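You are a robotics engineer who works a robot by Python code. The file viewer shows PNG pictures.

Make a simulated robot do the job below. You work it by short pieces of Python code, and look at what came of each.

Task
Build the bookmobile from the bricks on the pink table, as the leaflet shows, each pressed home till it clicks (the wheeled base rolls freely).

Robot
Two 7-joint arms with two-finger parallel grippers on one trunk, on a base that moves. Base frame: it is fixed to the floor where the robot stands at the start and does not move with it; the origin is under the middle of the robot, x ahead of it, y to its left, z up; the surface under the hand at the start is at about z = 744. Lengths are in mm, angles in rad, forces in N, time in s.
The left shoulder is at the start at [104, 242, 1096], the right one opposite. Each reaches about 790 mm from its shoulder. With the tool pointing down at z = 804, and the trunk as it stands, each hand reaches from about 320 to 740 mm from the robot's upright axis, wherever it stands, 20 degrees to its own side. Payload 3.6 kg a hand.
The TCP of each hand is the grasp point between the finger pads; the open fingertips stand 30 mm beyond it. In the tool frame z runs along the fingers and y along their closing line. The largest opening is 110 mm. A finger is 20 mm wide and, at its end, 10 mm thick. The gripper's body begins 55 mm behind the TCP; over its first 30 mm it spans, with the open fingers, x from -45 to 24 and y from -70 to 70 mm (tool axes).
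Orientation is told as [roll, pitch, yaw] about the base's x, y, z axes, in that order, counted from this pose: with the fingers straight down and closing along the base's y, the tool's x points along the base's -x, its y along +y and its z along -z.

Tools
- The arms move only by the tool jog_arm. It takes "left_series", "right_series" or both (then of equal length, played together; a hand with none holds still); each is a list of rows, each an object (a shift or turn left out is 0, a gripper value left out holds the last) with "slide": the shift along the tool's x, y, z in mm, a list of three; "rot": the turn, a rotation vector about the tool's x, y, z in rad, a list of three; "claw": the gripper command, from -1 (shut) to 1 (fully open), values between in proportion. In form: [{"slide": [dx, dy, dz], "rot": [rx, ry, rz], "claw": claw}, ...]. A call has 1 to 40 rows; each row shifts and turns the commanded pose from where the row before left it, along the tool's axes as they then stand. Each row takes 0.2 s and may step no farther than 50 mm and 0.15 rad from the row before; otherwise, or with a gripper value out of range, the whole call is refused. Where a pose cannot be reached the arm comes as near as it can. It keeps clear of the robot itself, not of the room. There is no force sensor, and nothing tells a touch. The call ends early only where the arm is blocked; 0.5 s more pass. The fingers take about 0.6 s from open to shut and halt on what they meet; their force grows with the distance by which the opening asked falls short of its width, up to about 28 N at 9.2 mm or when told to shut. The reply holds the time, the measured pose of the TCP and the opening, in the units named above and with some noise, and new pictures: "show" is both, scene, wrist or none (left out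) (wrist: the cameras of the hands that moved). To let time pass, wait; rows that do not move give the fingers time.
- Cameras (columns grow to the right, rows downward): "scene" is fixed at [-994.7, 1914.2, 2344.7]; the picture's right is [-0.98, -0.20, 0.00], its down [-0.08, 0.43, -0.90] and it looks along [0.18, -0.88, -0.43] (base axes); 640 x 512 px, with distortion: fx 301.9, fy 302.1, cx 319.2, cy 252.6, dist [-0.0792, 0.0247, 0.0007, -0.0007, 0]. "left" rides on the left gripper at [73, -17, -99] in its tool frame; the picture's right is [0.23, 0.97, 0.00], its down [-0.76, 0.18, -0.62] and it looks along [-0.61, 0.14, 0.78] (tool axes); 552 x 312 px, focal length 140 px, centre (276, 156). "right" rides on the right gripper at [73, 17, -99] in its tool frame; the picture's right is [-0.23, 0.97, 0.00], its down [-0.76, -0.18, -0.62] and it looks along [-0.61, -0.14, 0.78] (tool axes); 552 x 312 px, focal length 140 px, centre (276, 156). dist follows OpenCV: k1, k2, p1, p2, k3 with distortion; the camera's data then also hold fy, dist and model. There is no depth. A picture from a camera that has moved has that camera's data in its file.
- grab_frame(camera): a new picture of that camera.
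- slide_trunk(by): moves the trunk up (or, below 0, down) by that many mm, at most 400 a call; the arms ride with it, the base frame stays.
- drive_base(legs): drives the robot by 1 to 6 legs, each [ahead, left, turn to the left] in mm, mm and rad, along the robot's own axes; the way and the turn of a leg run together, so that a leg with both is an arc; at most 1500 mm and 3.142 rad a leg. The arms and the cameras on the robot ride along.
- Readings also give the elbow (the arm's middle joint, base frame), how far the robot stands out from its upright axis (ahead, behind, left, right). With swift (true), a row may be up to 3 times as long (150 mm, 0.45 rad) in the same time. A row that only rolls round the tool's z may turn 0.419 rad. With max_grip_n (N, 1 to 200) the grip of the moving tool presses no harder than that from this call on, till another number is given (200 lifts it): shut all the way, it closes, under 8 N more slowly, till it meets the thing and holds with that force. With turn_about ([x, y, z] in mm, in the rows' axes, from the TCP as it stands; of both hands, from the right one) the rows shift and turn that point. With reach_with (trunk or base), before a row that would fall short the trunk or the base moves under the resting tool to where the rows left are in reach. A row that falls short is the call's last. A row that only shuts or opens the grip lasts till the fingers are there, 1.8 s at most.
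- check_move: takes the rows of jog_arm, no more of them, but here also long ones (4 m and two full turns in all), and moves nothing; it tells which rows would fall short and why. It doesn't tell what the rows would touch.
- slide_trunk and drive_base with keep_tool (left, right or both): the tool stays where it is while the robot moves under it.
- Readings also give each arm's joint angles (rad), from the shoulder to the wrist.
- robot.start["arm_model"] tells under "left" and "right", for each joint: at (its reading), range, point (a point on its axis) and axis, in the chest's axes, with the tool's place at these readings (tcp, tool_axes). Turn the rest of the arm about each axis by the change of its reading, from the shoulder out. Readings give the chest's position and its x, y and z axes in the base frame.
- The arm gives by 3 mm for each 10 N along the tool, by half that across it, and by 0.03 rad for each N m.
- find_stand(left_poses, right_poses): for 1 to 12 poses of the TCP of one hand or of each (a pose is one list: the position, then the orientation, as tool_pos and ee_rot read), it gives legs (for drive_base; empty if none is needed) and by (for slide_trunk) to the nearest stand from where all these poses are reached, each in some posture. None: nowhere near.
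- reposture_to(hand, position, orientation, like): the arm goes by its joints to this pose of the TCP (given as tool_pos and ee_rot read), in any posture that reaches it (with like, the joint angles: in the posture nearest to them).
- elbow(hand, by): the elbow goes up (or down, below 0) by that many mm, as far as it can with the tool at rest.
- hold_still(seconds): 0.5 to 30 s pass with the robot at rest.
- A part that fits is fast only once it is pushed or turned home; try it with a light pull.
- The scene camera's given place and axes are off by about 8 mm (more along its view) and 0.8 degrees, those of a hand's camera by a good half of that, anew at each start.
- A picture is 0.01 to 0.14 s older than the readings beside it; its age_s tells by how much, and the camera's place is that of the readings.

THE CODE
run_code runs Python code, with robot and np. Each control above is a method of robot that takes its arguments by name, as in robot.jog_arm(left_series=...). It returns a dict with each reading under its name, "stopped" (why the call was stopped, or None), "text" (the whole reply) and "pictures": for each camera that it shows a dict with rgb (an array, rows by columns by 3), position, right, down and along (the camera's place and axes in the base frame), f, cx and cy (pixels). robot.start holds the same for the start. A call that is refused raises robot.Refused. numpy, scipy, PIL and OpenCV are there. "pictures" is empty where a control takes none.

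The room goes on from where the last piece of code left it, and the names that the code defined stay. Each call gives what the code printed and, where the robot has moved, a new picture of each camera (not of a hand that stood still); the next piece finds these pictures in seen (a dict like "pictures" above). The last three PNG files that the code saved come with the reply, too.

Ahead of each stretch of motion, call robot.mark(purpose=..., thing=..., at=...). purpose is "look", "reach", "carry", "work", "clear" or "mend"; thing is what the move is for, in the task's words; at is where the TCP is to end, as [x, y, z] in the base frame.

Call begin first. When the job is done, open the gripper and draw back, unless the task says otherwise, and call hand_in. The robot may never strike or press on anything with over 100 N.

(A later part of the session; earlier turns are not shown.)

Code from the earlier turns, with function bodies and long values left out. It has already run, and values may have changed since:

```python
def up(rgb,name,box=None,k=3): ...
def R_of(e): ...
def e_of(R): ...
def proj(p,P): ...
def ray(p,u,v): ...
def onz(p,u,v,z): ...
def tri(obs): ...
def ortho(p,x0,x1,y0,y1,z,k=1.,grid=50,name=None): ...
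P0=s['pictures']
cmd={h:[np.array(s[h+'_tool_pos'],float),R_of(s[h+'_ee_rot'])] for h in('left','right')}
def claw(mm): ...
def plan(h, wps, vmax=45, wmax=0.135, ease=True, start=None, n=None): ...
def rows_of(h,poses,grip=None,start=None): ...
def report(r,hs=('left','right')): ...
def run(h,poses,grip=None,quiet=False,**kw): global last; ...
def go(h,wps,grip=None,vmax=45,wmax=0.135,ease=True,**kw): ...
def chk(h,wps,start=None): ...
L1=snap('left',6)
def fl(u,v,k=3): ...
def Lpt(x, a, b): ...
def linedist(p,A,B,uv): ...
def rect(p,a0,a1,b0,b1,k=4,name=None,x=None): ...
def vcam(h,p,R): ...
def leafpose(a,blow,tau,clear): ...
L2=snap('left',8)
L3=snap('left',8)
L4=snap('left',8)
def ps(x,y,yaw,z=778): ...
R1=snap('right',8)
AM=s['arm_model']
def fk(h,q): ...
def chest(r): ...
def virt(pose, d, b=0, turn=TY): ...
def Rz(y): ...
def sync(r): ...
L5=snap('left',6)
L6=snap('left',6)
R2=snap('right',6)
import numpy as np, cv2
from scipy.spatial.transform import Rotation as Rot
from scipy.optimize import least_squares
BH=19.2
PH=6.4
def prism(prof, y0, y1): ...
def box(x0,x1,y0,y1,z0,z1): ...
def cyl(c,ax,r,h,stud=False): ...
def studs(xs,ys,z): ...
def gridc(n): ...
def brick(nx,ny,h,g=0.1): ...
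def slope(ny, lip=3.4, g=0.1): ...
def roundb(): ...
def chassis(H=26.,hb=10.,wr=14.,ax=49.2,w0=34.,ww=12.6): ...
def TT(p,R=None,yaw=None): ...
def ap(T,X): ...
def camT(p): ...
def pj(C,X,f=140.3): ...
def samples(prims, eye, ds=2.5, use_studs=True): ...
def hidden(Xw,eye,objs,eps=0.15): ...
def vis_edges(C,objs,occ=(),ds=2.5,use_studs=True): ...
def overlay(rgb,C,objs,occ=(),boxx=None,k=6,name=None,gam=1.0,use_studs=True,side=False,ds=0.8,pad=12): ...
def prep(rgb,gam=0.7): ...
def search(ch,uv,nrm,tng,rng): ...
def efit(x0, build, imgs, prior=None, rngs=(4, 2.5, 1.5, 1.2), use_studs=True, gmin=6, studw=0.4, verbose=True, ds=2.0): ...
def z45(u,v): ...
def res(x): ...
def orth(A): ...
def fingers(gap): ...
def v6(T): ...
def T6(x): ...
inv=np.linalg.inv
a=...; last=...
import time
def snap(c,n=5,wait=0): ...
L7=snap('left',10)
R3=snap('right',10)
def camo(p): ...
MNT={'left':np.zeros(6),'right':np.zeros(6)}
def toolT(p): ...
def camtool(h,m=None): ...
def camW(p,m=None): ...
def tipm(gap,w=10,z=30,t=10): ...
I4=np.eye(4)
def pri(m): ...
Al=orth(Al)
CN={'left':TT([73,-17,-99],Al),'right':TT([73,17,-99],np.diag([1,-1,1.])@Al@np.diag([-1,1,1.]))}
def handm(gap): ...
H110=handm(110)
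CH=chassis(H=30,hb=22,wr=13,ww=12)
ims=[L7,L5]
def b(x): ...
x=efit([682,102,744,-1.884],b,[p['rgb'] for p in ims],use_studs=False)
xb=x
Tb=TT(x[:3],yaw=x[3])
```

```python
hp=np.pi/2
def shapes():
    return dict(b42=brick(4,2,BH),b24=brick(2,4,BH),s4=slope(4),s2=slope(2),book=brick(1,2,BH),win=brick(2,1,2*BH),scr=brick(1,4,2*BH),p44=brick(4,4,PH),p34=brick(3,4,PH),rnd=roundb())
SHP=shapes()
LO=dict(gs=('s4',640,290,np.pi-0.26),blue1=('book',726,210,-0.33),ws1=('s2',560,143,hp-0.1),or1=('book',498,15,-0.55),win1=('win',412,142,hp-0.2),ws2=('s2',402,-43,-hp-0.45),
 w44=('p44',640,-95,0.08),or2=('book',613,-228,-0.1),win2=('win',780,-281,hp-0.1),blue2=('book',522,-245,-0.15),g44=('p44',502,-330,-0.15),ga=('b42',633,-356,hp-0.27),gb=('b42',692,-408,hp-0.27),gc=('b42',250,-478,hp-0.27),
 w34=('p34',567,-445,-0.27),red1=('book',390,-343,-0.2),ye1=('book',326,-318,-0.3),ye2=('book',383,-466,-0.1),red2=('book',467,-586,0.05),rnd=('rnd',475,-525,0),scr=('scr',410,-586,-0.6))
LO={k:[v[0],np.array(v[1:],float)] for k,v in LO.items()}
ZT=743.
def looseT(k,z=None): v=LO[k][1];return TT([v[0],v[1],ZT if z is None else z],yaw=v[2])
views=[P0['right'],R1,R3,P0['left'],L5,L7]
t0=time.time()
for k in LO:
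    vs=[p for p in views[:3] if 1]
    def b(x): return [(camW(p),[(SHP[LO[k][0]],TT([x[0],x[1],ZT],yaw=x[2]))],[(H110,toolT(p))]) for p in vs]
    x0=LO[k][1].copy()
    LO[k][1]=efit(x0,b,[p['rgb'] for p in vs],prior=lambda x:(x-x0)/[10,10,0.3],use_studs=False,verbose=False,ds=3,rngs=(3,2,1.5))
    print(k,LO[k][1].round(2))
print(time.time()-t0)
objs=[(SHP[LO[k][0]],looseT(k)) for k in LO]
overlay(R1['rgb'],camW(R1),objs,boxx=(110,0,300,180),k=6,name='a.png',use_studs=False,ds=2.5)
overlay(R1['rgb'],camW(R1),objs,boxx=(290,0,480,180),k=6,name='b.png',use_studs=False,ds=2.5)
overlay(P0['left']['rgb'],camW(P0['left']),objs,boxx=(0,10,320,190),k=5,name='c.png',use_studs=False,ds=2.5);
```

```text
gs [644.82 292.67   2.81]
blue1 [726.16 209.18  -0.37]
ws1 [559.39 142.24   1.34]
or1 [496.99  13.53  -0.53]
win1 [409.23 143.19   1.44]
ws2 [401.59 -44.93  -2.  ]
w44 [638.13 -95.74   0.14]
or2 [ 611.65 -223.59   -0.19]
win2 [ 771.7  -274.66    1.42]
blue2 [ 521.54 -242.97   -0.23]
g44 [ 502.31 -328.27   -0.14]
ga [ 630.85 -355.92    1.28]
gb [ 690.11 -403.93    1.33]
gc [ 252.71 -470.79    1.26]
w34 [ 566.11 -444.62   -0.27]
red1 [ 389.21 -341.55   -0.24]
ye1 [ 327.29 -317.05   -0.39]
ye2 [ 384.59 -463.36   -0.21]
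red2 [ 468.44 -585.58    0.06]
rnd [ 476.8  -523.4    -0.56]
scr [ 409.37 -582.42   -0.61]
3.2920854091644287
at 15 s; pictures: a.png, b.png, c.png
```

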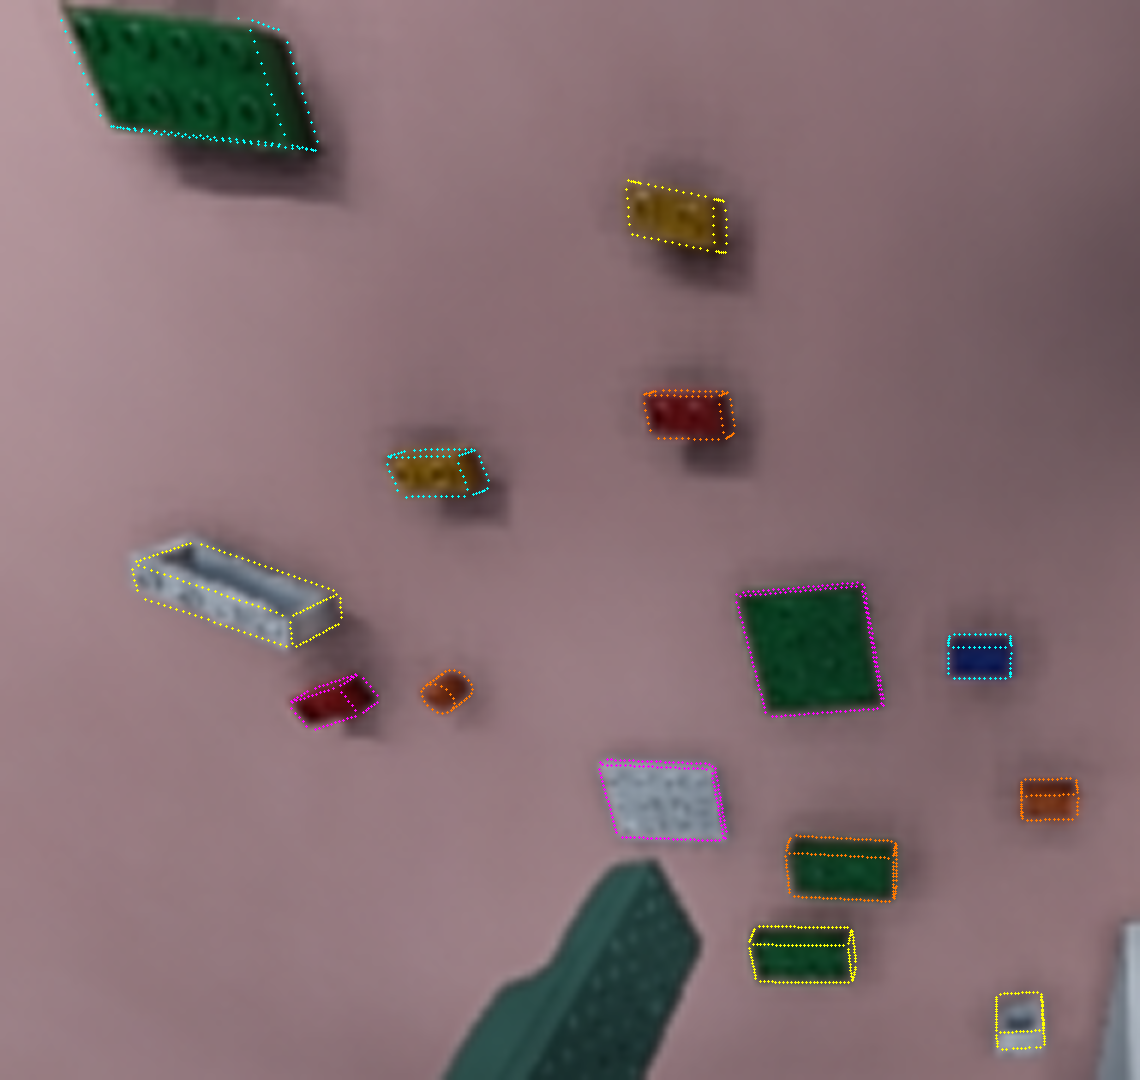

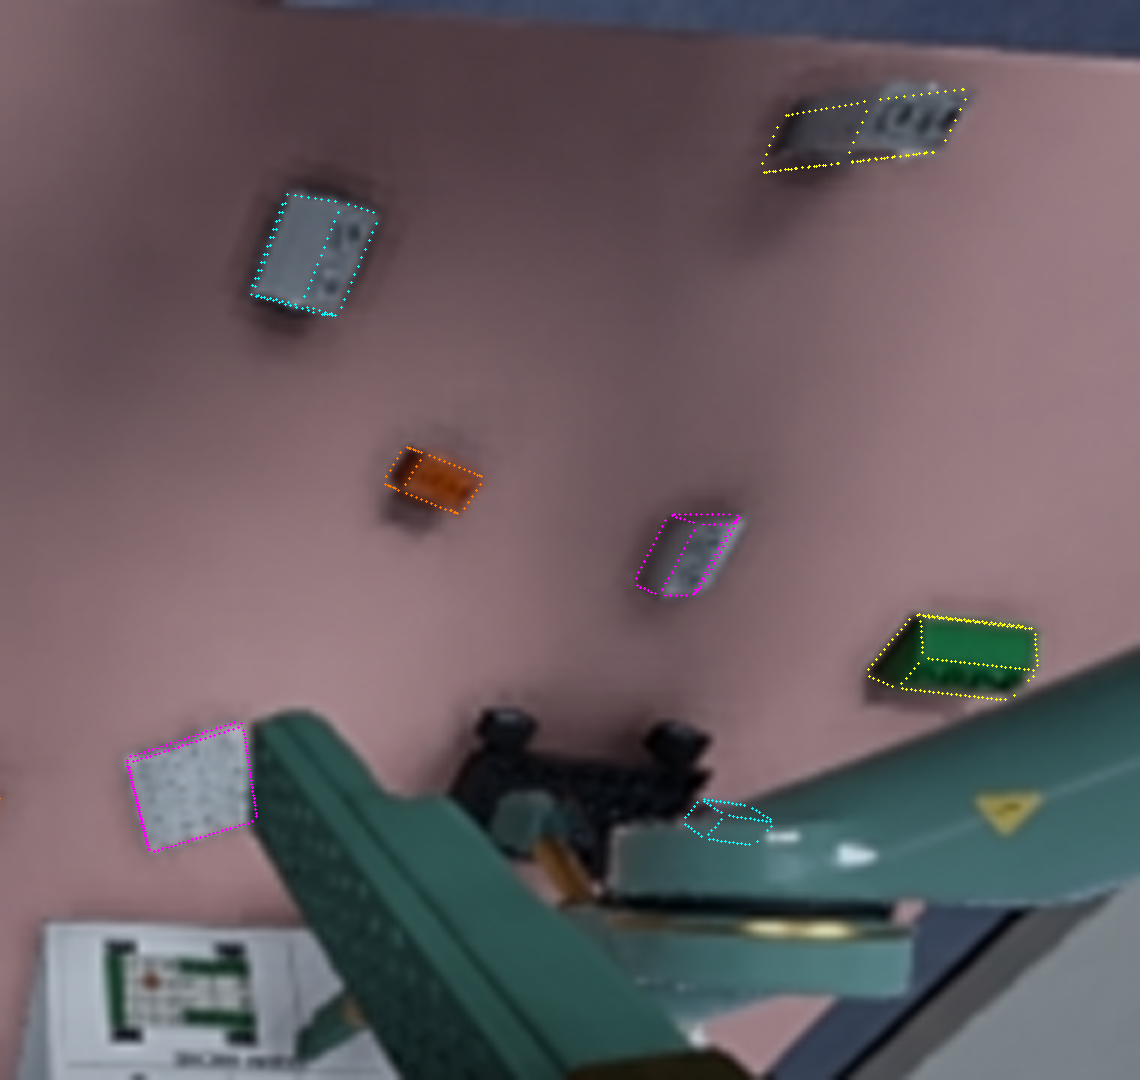

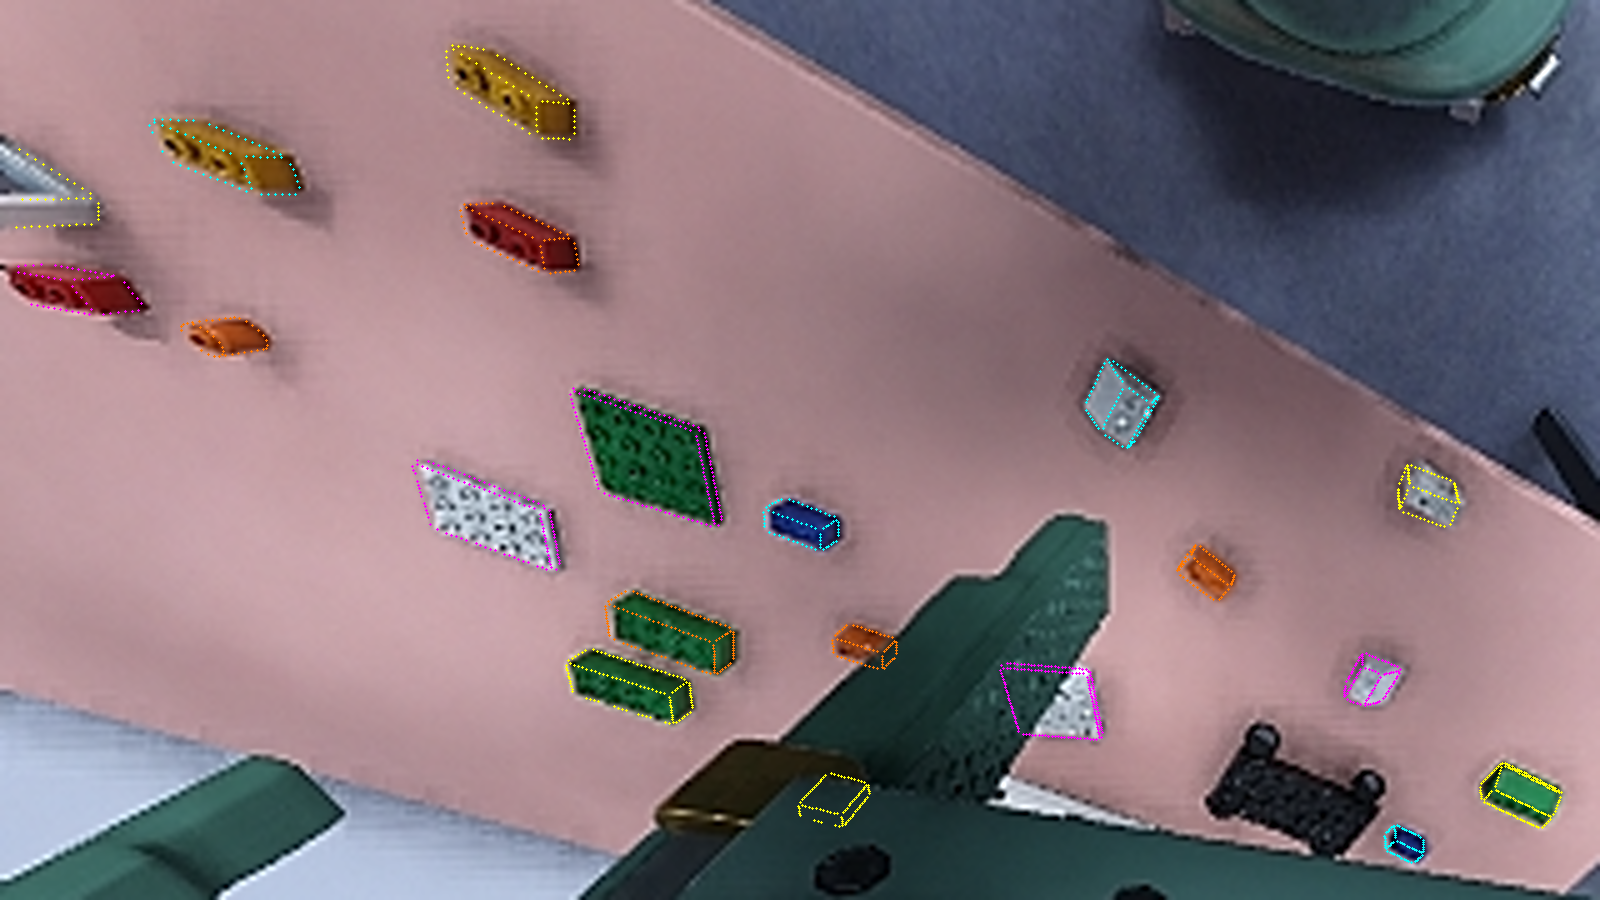

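```python
sync(last)
def merr(h,p):
    T=toolT(p);d=T[:3,3]-cmd[h][0];w=Rot.from_matrix(T[:3,:3]@cmd[h][1].T).as_rotvec()
    print(' cam-derived tool',T[:3,3].round(2),e_of(T[:3,:3]).round(4),'vs cmd',d.round(2),w.round(4));return d,w
pg=np.array([682.3,100,787.]);Rg=Rz(-1.881)
chk('left',[(pg+[0,0,40],Rg),(pg,Rg),(pg+[0,0,55],Rg),([497,-120,842],Rz(-0.26)),([497,-120,787],Rz(-0.26))])
robot.mark(purpose='reach',thing='the wheeled base',at=pg.tolist())
r=go('left',[(pg+[0,0,45],Rg),(pg,Rg)],grip=86,vmax=28)
L8=snap('left',8,1.0);merr('left',L8)
R4=snap('right',8)
def b(x): return [(camW(L8),[(CH,TT(x[:3],yaw=x[3]))],[(handm(86),toolT(L8))])]
x=efit(xb,b,[L8['rgb']],use_studs=False)
overlay(L8['rgb'],camW(L8),[(CH,TT(x[:3],yaw=x[3])),(tipm(r['left_finger_gap']),toolT(L8))],k=None,name='a.png',gam=0.55,side=True);
```

```text
every row is in reach
left [680.9, 100.3, 785.7] [0.003, 0.003, -1.881] gap 85.8 err [-1.4  0.3 -1.3] [ 0.002 -0.004 -0.   ]
 cam-derived tool [682.09 100.32 784.74] [ 0.0025  0.0042 -1.882 ] vs cmd [-0.21  0.32 -2.26] [ 0.0032 -0.0036 -0.001 ]
fit [682.177, 100.023, 740.418, -1.882] 
 sd [0.075, 0.072, 0.208, 0.002] 
 n,med [(314, 0.35)]
at 17 s; pictures: scene, left, a.png
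```

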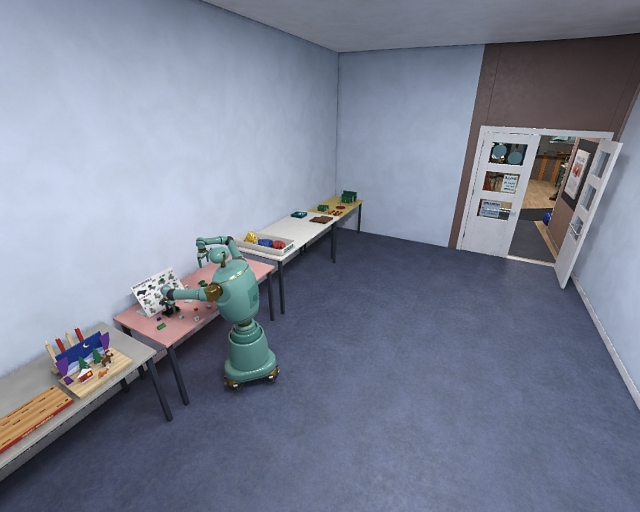

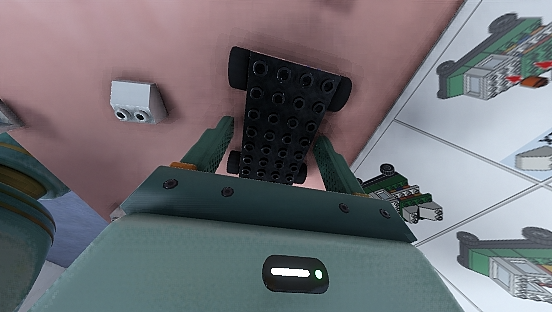

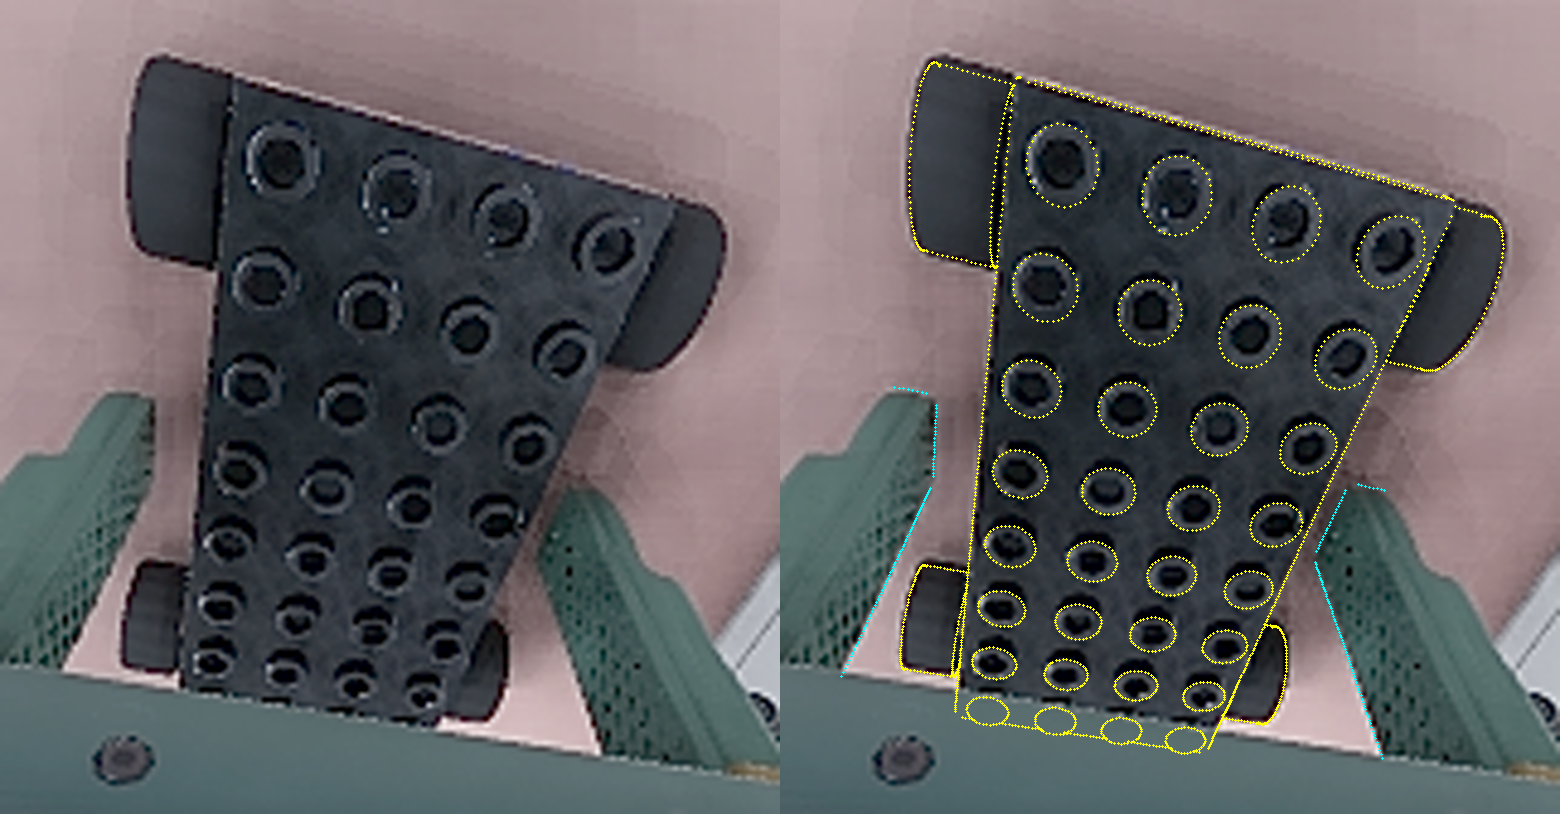

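```python
def grip(h,mm,**kw):
    global last
    r=robot.jog_arm(**{h+'_series':[{'claw':claw(mm)}]},**kw);last=r;report(r,[h]);return r
r=grip('left',0)
L9=snap('left',8,0.5);merr('left',L9)
pm=np.array([497,-120,787.]);PSI=-0.26
robot.mark(purpose='carry',thing='the wheeled base',at=pm.tolist())
r=go('left',[(pg+[0,0,30],Rg),(pg+[-20,-22,52],Rz(-1.72)),(pm+[18,20,52],Rz(PSI-0.14)),(pm+[0,0,28],Rz(PSI)),(pm+[0,0,-1],Rz(PSI))],vmax=32,wmax=0.14)
L10=snap('left',8,1.0);merr('left',L10)
R5=snap('right',8)
print(r['left_joint angles'])
```

```text
left [682.8, 98.9, 787.5] [0.001, 0.003, -1.881] gap 62.8 err [ 0.5 -1.1  0.5] [ 0.003 -0.002 -0.   ]
 cam-derived tool [682.11 100.15 786.95] [ 0.0017  0.0053 -1.8826] vs cmd [-0.19  0.15 -0.05] [ 0.0045 -0.0033 -0.0016]
left [497.5, -119.1, 786.5] [0.002, 0.0, -0.261] gap 62.9 err [0.5 0.9 0.5] [ 0.002 -0.001 -0.001]
 cam-derived tool [ 496.25 -120.52  786.57] [ 0.0007  0.0019 -0.2612] vs cmd [-0.75 -0.52  0.57] [ 0.0011  0.0017 -0.0012]
[1.88, -0.215, -2.066, 1.377, 2.112, -1.281, 1.625]
at 22 s; pictures: scene, left
```

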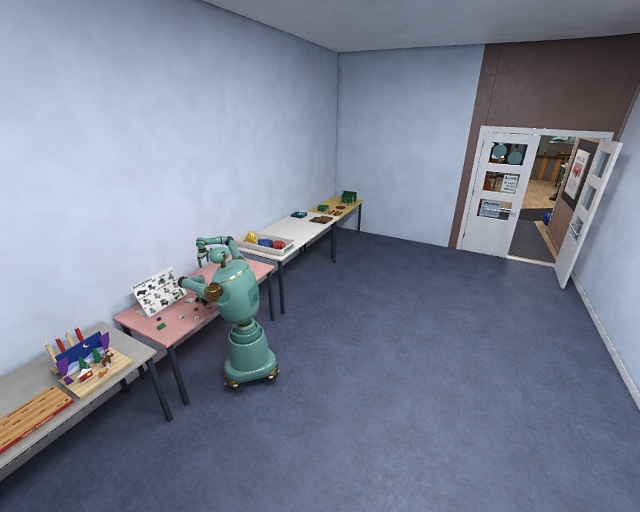

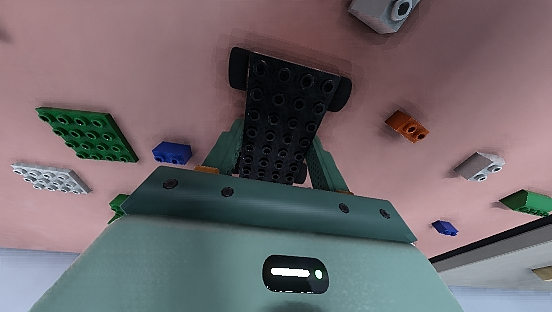

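```python
U=np.array([np.cos(PSI),np.sin(PSI),0]);V=np.array([-np.sin(PSI),np.cos(PSI),0]);Z=np.array([0,0,1.])
park=np.array([497,-120,ZT+75])+25*U+195*V
robot.mark(purpose='clear',thing='the wheeled base',at=park.tolist())
ps_=[(cmd['left'][0].copy(),cmd['left'][1])]*2+plan('left',[(pm+30*Z,Rz(PSI)),(pm+45*Z+25*V,Rz(PSI)),(park,Rz(PSI))],vmax=35)
r=run('left',ps_,grip=88)
L11=snap('left',8,1.0);merr('left',L11)
R6=snap('right',8)
def b(x): return [(camW(L11),[(CH,TT(x[:3],yaw=x[3]))],[(handm(88),toolT(L11))])]
x=efit([496.3,-120.5,741,-0.261],b,[L11['rgb']],use_studs=False)
overlay(L11['rgb'],camW(L11),[(CH,TT(x[:3],yaw=x[3]))],k=None,name='a.png',gam=0.55,side=True);
overlay(R6['rgb'],camW(R6),[(CH,TT(x[:3],yaw=x[3]))],k=None,name='b.png',gam=0.55,side=True);
```

```text
left [571.8, 64.7, 817.9] [0.0, 0.0, -0.26] gap 87.7 err [ 0.5  2.7 -0.1] [0. 0. 0.]
 cam-derived tool [570.02  63.02 817.5 ] [-0.0002 -0.0001 -0.2603] vs cmd [-1.27  1.   -0.5 ] [-0.0002 -0.     -0.0003]
fit [495.243, -117.705, 742.621, -0.273] 
 sd [0.157, 0.432, 0.333, 0.002] 
 n,med [(188, 0.33)]
at 25 s; pictures: scene, left, a.png, b.png
```

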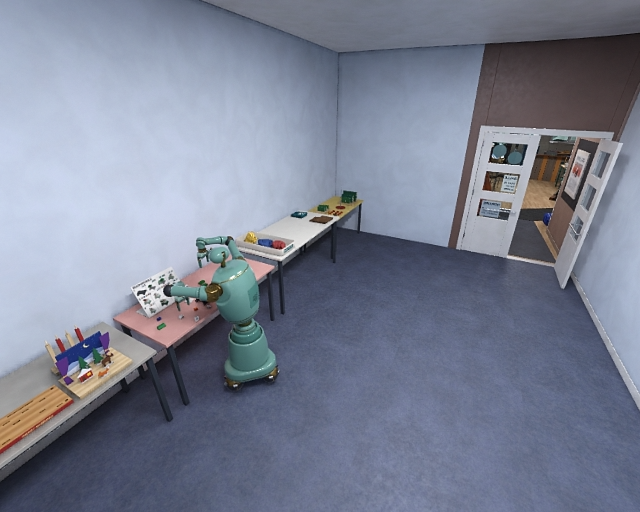

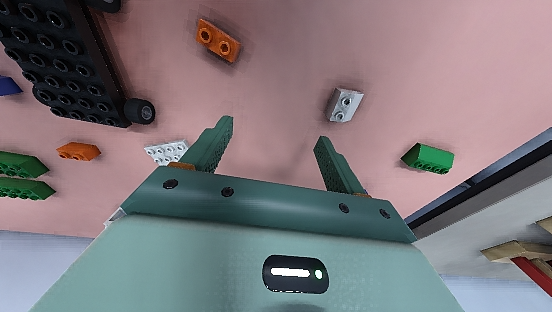

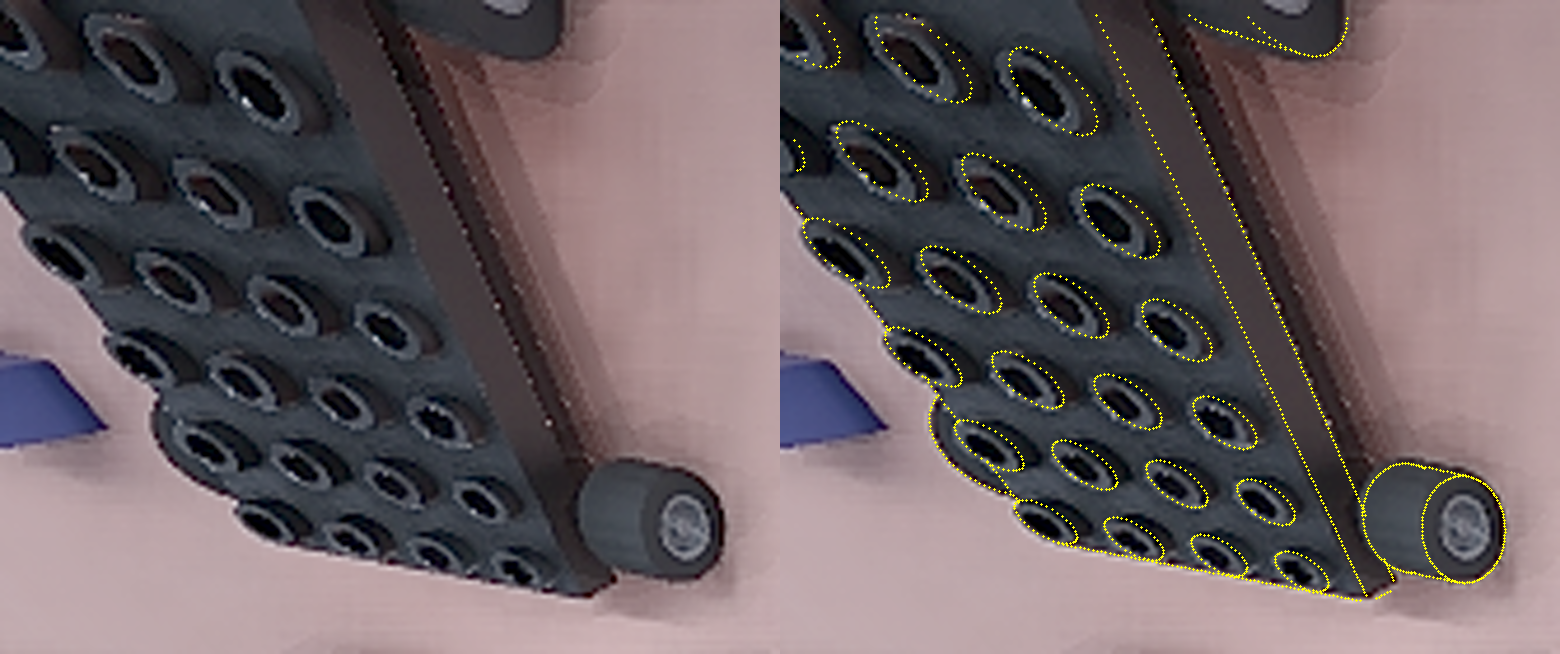

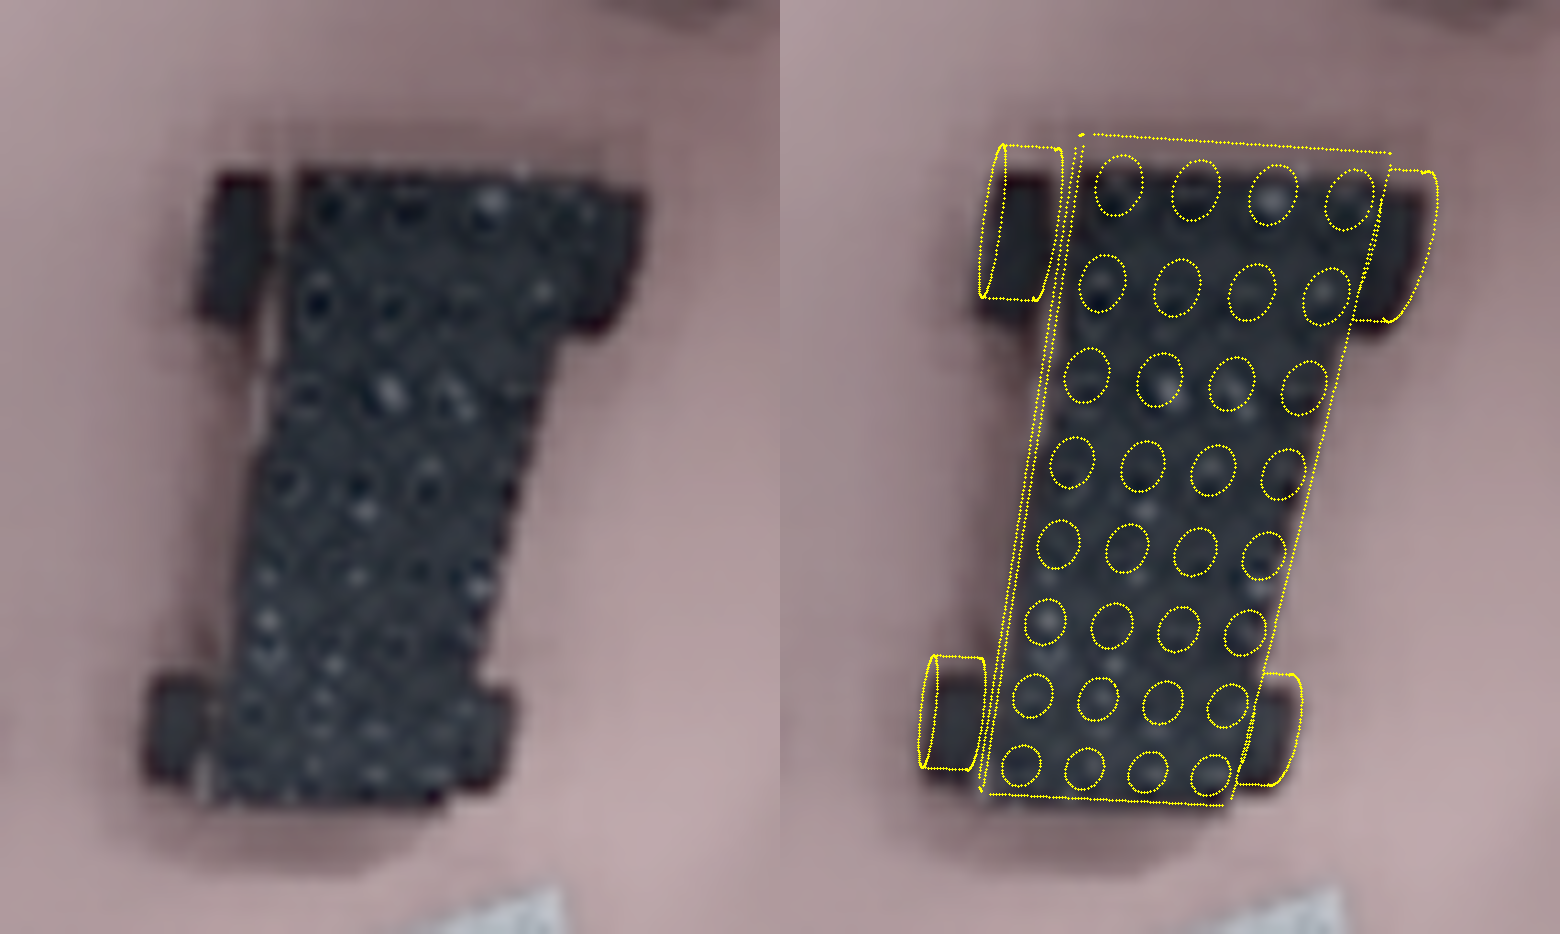

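```python
def chassis(H=30.,hb=20.4,wr=14.,ax=49.2,w0=34.,ww=12.6,lw=29.,lz=9.):
    P=[box(-63.9,63.9,-31.9,31.9,hb,H)]+studs(gridc(8),gridc(4),H)
    q=box(-61,61,-lw,lw,lz,hb);P.append(q)
    for x in(-ax,ax):
        P+=[cyl([x,w0,wr],[0,1,0],wr,ww),cyl([x,-w0,wr],[0,-1,0],wr,ww)]
    return P
# coordinate search on the chassis' sizes, each view with its own free pose
DV=[(L8,[682.2,100,740.4,-1.882],86),(L11,[495.2,-117.7,742.6,-0.273],88),(L7,[682.2,100,741.7,-1.882],110),(L5,[682.2,100,741.7,-1.882],110)]
def score(CHx,DV):
    tot=0
    for p,x0,g in DV:
        ch=prep(p['rgb']);C=camW(p);occ=[(handm(g),toolT(p))]
        x=efit(x0,lambda x:[(C,[(CHx,TT(x[:3],yaw=x[3]))],occ)],[p['rgb']],verbose=False,rngs=(1.5,1.2),studw=0.7)
        T=TT(x[:3],yaw=x[3]);X,D,I,S=vis_edges(C,[(CHx,T)],occ,1.5)[0]
        uv=pj(C,ap(T,X));tg=pj(C,ap(T,X+0.1*D))-uv;tg/=np.linalg.norm(tg,axis=1)[:,None];nr=np.c_[-tg[:,1],tg[:,0]]
        off,gm=search(ch,uv,nr,tg,1.5);ok=gm>6
        e=[np.mean(np.minimum(abs(off[ok&m]),0.8)) for m in(I==0,S>0,I==33,I>33) if (ok&m).any()]
        print('   ',x.round(2),np.round(e,2))
for SH in(3.6,4.5):
  for H,wr in((30,14),(32,14),(34,14)):
    print(SH,H,wr);score(chassis(H=H,hb=H-9.6,wr=wr),DV[:2])
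up(L11['rgb'],'a.png',(0,0,260,180),6)
```

```text
3.6 30 14
    [682.23  99.86 739.82  -1.88] [0.32 0.42 0.55]
    [ 495.33 -119.59  741.75   -0.27] [0.35 0.6  0.51 0.58]
3.6 32 14
    [682.16  99.92 738.1   -1.88] [0.32 0.37 0.34]
    [ 495.42 -120.53  739.67   -0.26] [0.4  0.44 0.48 0.44]
3.6 34 14
    [682.59 100.08 739.1   -1.88] [0.42 0.55 0.43]
    [ 494.93 -120.58  739.58   -0.26] [0.71 0.49 0.49 0.46]
4.5 30 14
    [682.28 100.02 739.58  -1.88] [0.33 0.35 0.5 ]
    [ 495.37 -120.28  741.32   -0.26] [0.27 0.33 0.52 0.56]
4.5 32 14
    [682.22 100.04 737.82  -1.88] [0.33 0.32 0.32]
    [ 495.26 -120.42  739.34   -0.26] [0.26 0.38 0.46 0.41]
4.5 34 14
    [682.4   99.99 738.12  -1.88] [0.52 0.56 0.35]
    [ 494.65 -119.69  740.45   -0.27] [0.69 0.61 0.47 0.46]
at 25 s; pictures: a.png
```

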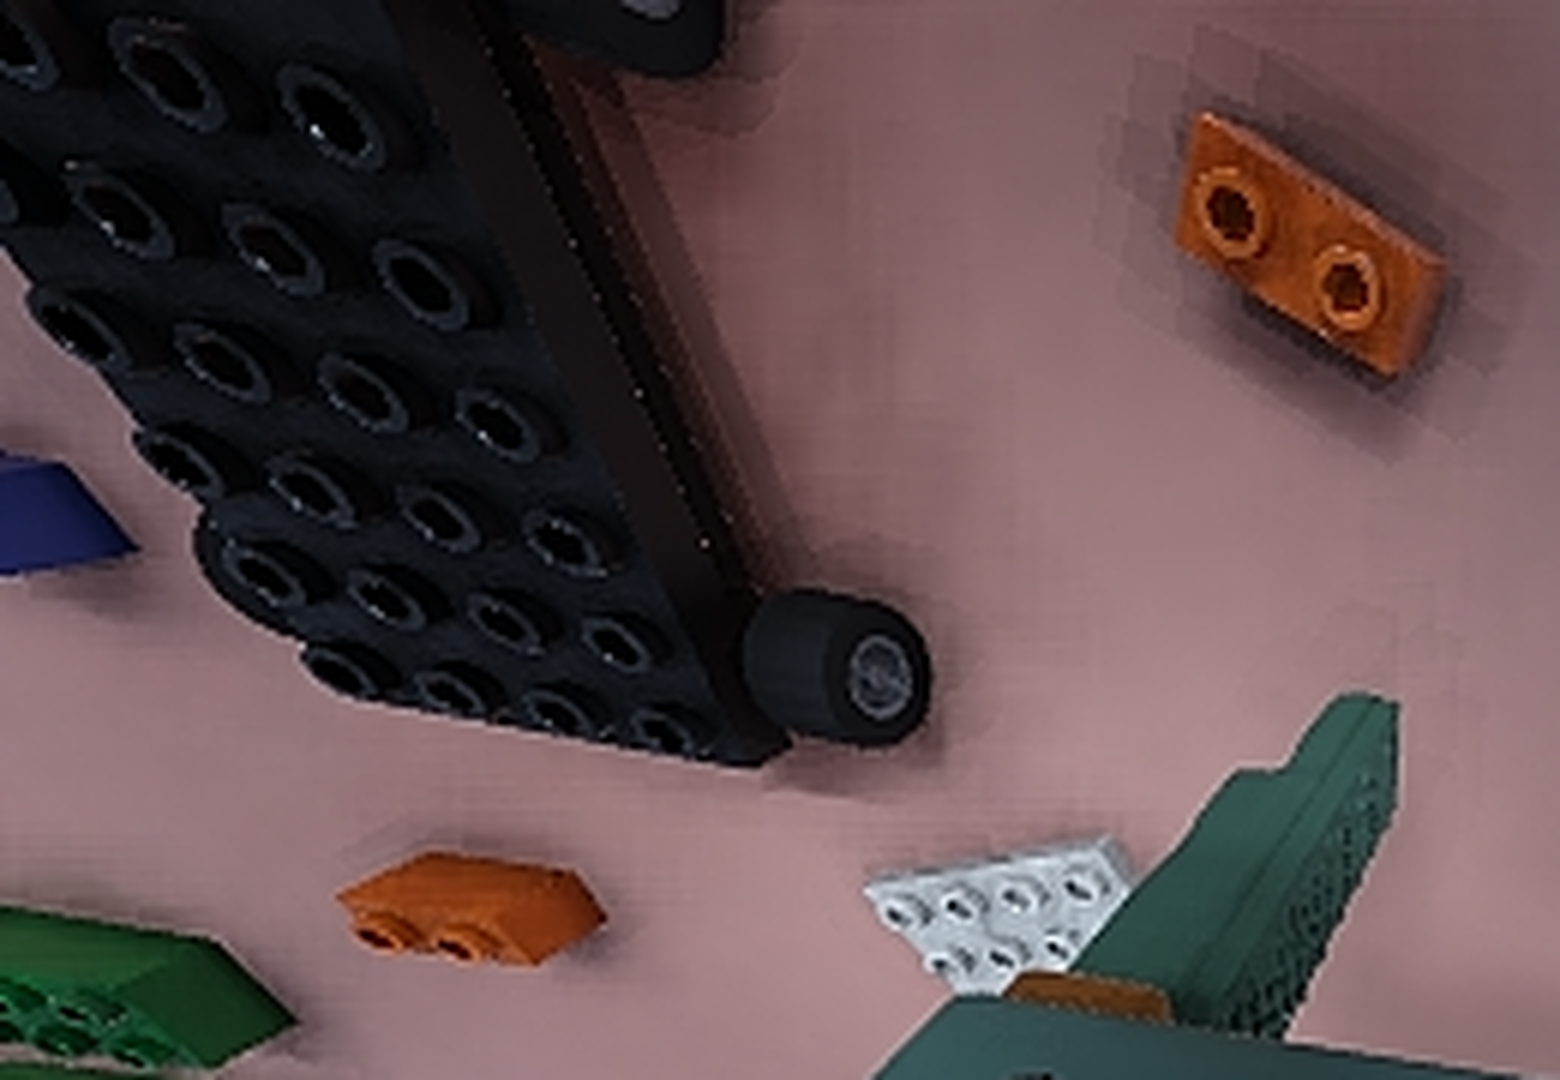

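```python
SH=4.5;SR=4.7;HC=32.
SHP=shapes();CH=chassis(H=HC,hb=HC-9.6,wr=14)
FING=[[q] for q in tipm(0)]
FING=[[box(-10,10,-10,0,-28,30)],[box(-10,10,0,10,-28,30)]]
for f_ in FING:
    q=f_[0];Vv=q['V'];q['E']=[(i,j) for i,j in q['E'] if abs(Vv[i,1])<1e-6 and abs(Vv[j,1])<1e-6 and (min(Vv[i,2],Vv[j,2])>0 or (max(Vv[i,2],Vv[j,2])>0 and Vv[i,0]<0))]
def handm(gap):
    P=[box(-45,24,-70,70,-130,-54)]
    for sg in(-1,1):
        a,b=sorted([sg*gap/2,sg*(gap/2+10)]);P.append(box(-10,10,a,b,-55,30))
        a,b=sorted([sg*gap/2,sg*(gap/2+17)]);P.append(box(-10,10,a,b,-55,8))
        a,b=sorted([sg*gap/2,sg*(gap/2+20)]);P.append(box(-16,16,a,b,-60,-45))
    for q in P: q['grow']=1.5
    return P
def inview(p,X,gap,m=6):
    C=camW(p);uv=pj(C,X)[0]
    return (X-C[:3,3])@C[:3,2]>20 and m<uv[0]<552-m and m<uv[1]<312-m and not hidden(np.array([X]),C[:3,3],[(handm(gap),toolT(p))])[0]
# view, gap, chassis pose index, pose sigma, excluded
BV=[(P0['left'],110,0,.3,[]),(L5,110,0,1.,[]),(L7,110,0,.3,[]),(L8,85.8,0,.3,[]),(L10,62.9,1,.3,[]),(L11,87.7,2,.3,[]),
    (P0['right'],110,0,.3,['blue1']),(R3,110,0,.3,['blue1']),(R6,110,2,.3,['gs','blue1','ws1','or1'])]
names=list(LO)
def bundle(BV,chp,fing_views,rngs=(3,2,1.5,1.2),rmax=520):
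    global ZT
    sel=[[k for k in names if k not in ex and inview(p,looseT(k)[:3,3]+8*Z,g) and np.linalg.norm(looseT(k)[:3,3]-p['position'])<rmax] for p,g,ci,sg,ex in BV]
    used=[k for k in names if any(k in q for q in sel)]
    nc=len(chp);o1=15;o2=o1+3*nc;o3=o2+3*len(used)
    x0=np.r_[MNT['left'],MNT['right'],ZT,0,0,np.ravel(chp),np.ravel([LO[k][1] for k in used]),np.zeros(6*len(BV))]
    TL=[toolT(v[0]) for v in BV];HM=[handm(v[1]) for v in BV];CHs=CH
    def b(x):
        CM={'left':camtool('left',x[:6]),'right':camtool('right',x[6:12])};out=[]
        TO={k:TT([x[o2+3*j],x[o2+3*j+1],x[12]],yaw=x[o2+3*j+2]) for j,k in enumerate(used)}
        for i,(p,g,ci,sg,ex) in enumerate(BV):
            Tt=TL[i]@T6(x[o3+6*i:o3+6*i+6]);objs=[(SHP[LO[k][0]],TO[k]) for k in sel[i]]
            if ci is not None: c=x[o1+3*ci:o1+3*ci+3];objs.append((CHs,TT([c[0],c[1],x[12]],yaw=c[2])))
            out.append((Tt@CM[p['h']],objs,[(HM[i],Tt)]))
        for p,g in fing_views:
            d=g/2+x[13 if p['h']=='left' else 14]
            out.append((CM[p['h']],[(FING[0],TT([0,-d,0])),(FING[1],TT([0,d,0]))],[]))
        return out
    sgs=np.ravel([[v[3]]*3+[v[3]*0.002]*3 for v in BV])
    def prior(x): return np.r_[x[:3]/5,x[3:6]/0.007,x[6:9]/5,x[9:12]/0.007,(x[13]-x[14])/0.05,x[13]/0.7,x[o3:]/sgs*2,(x[o2:o3]-x0[o2:o3])/np.tile([5,5,.1],len(used))]
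    x=efit(x0,b,[v[0]['rgb'] for v in BV]+[p['rgb'] for p,g in fing_views],prior=prior,rngs=rngs,verbose=False,ds=3,studw=0.3)
    MNT['left']=x[:6];MNT['right']=x[6:12];ZT=x[12]
    for j,k in enumerate(used): LO[k][1]=x[o2+3*j:o2+3*j+3]
    print('mounts',x[:6],x[6:12],'ZT',x[12],'finger',x[13:15]);print('chassis',x[o1:o2].reshape(-1,3));print('view corr\n',x[o3:].reshape(-1,6))
    return x[o1:o2].reshape(-1,3)
ZT=739.;t0=time.time()
chp=bundle(BV,[[682.2,100,-1.882],[496.3,-120.5,-0.261],[495.3,-120.4,-0.262]],[(L2,110),(L5,110),(L8,85.8),(L11,87.7),(R1,110),(R3,110)])
print(time.time()-t0)
```

```text
mounts [-1.8632  0.0541 -0.6952  0.0043  0.0078  0.0007] [-0.5708  1.7423  5.7722  0.0073  0.01   -0.0057] ZT 742.0531008026662 finger [1.0762 1.0846]
chassis [[ 682.0035  101.8798   -1.8797]
 [ 495.3047 -120.465    -0.2598]
 [ 494.6192 -121.7728   -0.2568]]
view corr
 [[ 0.0454  0.0191  0.0175 -0.      0.0001  0.    ]
 [-0.4562 -0.1435  0.152  -0.0001 -0.0002  0.0001]
 [ 0.1461  0.0069 -0.0028 -0.      0.0001  0.0001]
 [ 0.0544 -0.1333 -0.2847  0.      0.      0.    ]
 [ 0.0055 -0.1023  0.1402  0.0001 -0.     -0.    ]
 [-0.2475  0.0061  0.1259 -0.     -0.0001 -0.0001]
 [-0.0284  0.1752 -0.0109 -0.0003 -0.      0.    ]
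 [-0.0152 -0.0923 -0.0207  0.0001 -0.      0.    ]
 [ 0.0818 -0.1277  0.0212  0.0002  0.0001 -0.    ]]
50.87748646736145
at 25 s; pictures: none, as the robot has not moved
```

```python
def ik(h,p,R,q0,ref=None,w=0.02):
    cp,cR=chest(last);pt=cR.T@(np.array(p,float)-cp);Rt=cR.T@R;rg=np.array(AM[h]['range']);ref=np.array(q0 if ref is None else ref)
    def res(q):
        a,A,_,_=fk(h,q);return np.r_[(a-pt)/10,Rot.from_matrix(A@Rt.T).as_rotvec()*30,w*(q-ref)*[3,3,3,1,1,1,1]]
    f=least_squares(res,np.clip(q0,rg[:,0]+.02,rg[:,1]-.02),bounds=(rg[:,0]+.01,rg[:,1]-.01));return f.x,np.linalg.norm(f.fun[:6])
print(last['left_joint angles'])
rng_=np.random.default_rng(0)
pa=np.r_[LO['ga'][1][:2],ZT+110];Ra=Rz(LO['ga'][1][2]-hp)
sol=[]
for i in range(14):
    q0=np.r_[1.9,0.3,-1.8,1.2,rng_.uniform(-2.5,2.5,3)]
    q,e=ik('right',pa,Ra,q0,w=0.05)
    if e<0.05 and not any(np.abs(q[4:]-o[4:]).max()<0.5 for o in sol): sol.append(q);print(q.round(2))
pmz=np.array([495,-121,ZT+75.])
tests=[('gb',np.r_[LO['gb'][1][:2],ZT+37],-0.24),('place90',pmz,1.31),('place0',pmz,-0.26),('gc',np.r_[LO['gc'][1][:2],ZT+37],-0.31),('scr',np.r_[LO['scr'][1][:2],ZT+55],-0.61),('red2',np.r_[LO['red2'][1][:2],ZT+37],0.06),('ye1',np.r_[LO['ye1'][1][:2],ZT+37],-0.39),('win2',np.r_[LO['win2'][1][:2],ZT+55],1.42),('top',pmz+[0,0,100],-0.26)]
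for q in sol:
    print('--',q.round(2))
    for nm,p,y in tests:
        q2,e=ik('right',p,Rz(y),q,w=0.05);print(nm,q2.round(2),round(e,2))
```

```text
[1.96, 0.321, -2.068, 1.632, 2.068, -1.318, 1.354]
[ 2.12  0.81 -2.24  1.46 -1.68  1.38 -2.73]
[ 1.98  0.86 -2.02  1.46  2.17 -1.51  1.27]
-- [ 2.12  0.81 -2.24  1.46 -1.68  1.38 -2.73]
gb [ 1.85  0.66 -2.19  1.   -1.57  1.27 -2.99] 1.34
place90 [ 2.36  0.13 -2.56  2.07 -1.61  0.66 -2.99] 2.32
place0 [ 2.03  0.45 -2.12  1.99 -1.93  1.27 -1.75] 0.0
gc [ 1.72  2.18 -2.08  2.42 -2.39  1.37 -2.9 ] 0.0
scr [ 2.08  1.74 -2.14  1.77 -2.12  1.52 -2.92] 0.0
red2 [ 2.22  1.42 -2.56  1.74 -2.11  1.14 -2.99] 7.59
ye1 [ 1.78  1.45 -2.2   2.5  -2.5   1.42 -2.01] 2.27
win2 [ 2.04  0.43 -2.56  1.54 -2.19  0.57 -2.99] 18.77
top [ 2.24  0.5  -2.02  2.04 -1.73  1.43 -1.89] 0.0
-- [ 1.98  0.86 -2.02  1.46  2.17 -1.51  1.27]
gb [ 1.77  0.65 -2.04  0.88  2.27 -1.39  0.81] 0.0
place90 [ 1.89  0.52 -1.96  2.    1.91 -1.45  0.59] 0.0
place0 [ 1.91  0.51 -1.99  2.    1.91 -1.42  2.15] 0.0
gc [ 1.64  2.16 -2.04  2.42  1.51 -1.31  1.02] 0.0
scr [ 1.92  1.73 -2.02  1.77  1.91 -1.48  1.1 ] 0.0
red2 [ 1.92  1.5  -2.1   1.55  1.97 -1.36  0.36] 0.0
ye1 [ 1.62  1.46 -2.03  2.5   1.46 -1.45  1.95] 2.27
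win2 [ 1.66  0.12 -1.88  0.19  2.33 -1.59 -0.88] 1.84
top [ 2.12  0.54 -1.89  2.04  2.21 -1.58  2.16] 0.0
at 25 s; pictures: none, as the robot has not moved
```

```python
pa=np.r_[LO['ga'][1][:2],ZT+125];ya=LO['ga'][1][2]-hp
robot.mark(purpose='reach',thing='green 2x4 brick',at=pa.tolist())
r=robot.reposture_to(hand='right',position=pa.tolist(),orientation=[0,0,float(ya)],like=[1.98,0.86,-2.02,1.46,2.17,-1.51,1.27]);last=r
cmd['right']=[pa.copy(),Rz(ya)]
print(r['text'])
R7=snap('right',8,1.0);merr('right',R7)
def fitloose(k,views,gaps,fitz=False,show=None,rngs=(4,2.5,1.5,1.2),use_studs=True,others=()):
    x0=np.r_[LO[k][1],ZT];oc=[(SHP[LO[o][0]],looseT(o)) for o in others]
    def b(x): return [(camW(p),[(SHP[LO[k][0]],TT([x[0],x[1],x[3]],yaw=x[2]))],[(handm(g),toolT(p))]+oc) for p,g in zip(views,gaps)]
    x=efit(x0,b,[p['rgb'] for p in views],prior=lambda x:(x-x0)/[8,8,0.3,5 if fitz else 0.01],rngs=rngs,use_studs=use_studs)
    if not fitz: LO[k][1]=x[:3]
    if show:
        C,objs,occ=b(x)[-1];overlay(views[-1]['rgb'],C,objs,occ,k=None,name=show,gam=0.7,side=True,pad=18)
    return x
fitloose('ga',[R7],[110],fitz=True);fitloose('ga',[R7],[110],show='a.png');fitloose('gb',[R7],[110])
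```

```text
time_s: 30.6
left_tool_pos: [571.5, 64.2, 818.0]
left_ee_rot: [0.0, -0.002, -0.26]
left_finger_gap: 87.7
left_joint angles: [1.972, 0.319, -2.072, 1.639, 2.073, -1.314, 1.358]
left_elbow: [463.1, 297.6, 1129.4]
right_tool_pos: [630.2, -357.2, 867.3]
right_ee_rot: [0.003, 0.004, -0.286]
right_finger_gap: 110.0
right_joint angles: [2.025, 0.873, -2.028, 1.475, 2.196, -1.541, 1.283]
right_elbow: [374.4, -479.1, 1127.8]
trunk travel left (down, up): [-213.0, 550.0]
robot x, y, heading: [49.6, -15.1, 0.0]
stands out: [636.0, 306.0, 387.0, 538.0]
chest position: [139.2, -14.1, 1102.3]
chest axes: [[0.971, -0.0001, -0.2391], [0.0001, 1.0, 0.0002], [0.2391, -0.0002, 0.971]]
 cam-derived tool [ 630.34 -358.37  866.92] [ 0.0016  0.0021 -0.2872] vs cmd [ 0.7  -0.14 -0.14] [ 0.0022  0.0016 -0.0019]
fit [630.906, -357.713, 1.277, 740.979] 
 sd [0.38, 0.334, 0.01, 1.275] 
 n,med [(226, 0.23)]
fit [630.634, -357.505, 1.277, 742.053] 
 sd [0.199, 0.236, 0.01, 0.01] 
 n,med [(227, 0.24)]
fit [690.187, -407.642, 1.337, 742.053] 
 sd [0.308, 0.328, 0.015, 0.01] 
 n,med [(245, 0.31)]
at 31 s; pictures: scene, right, a.png
```

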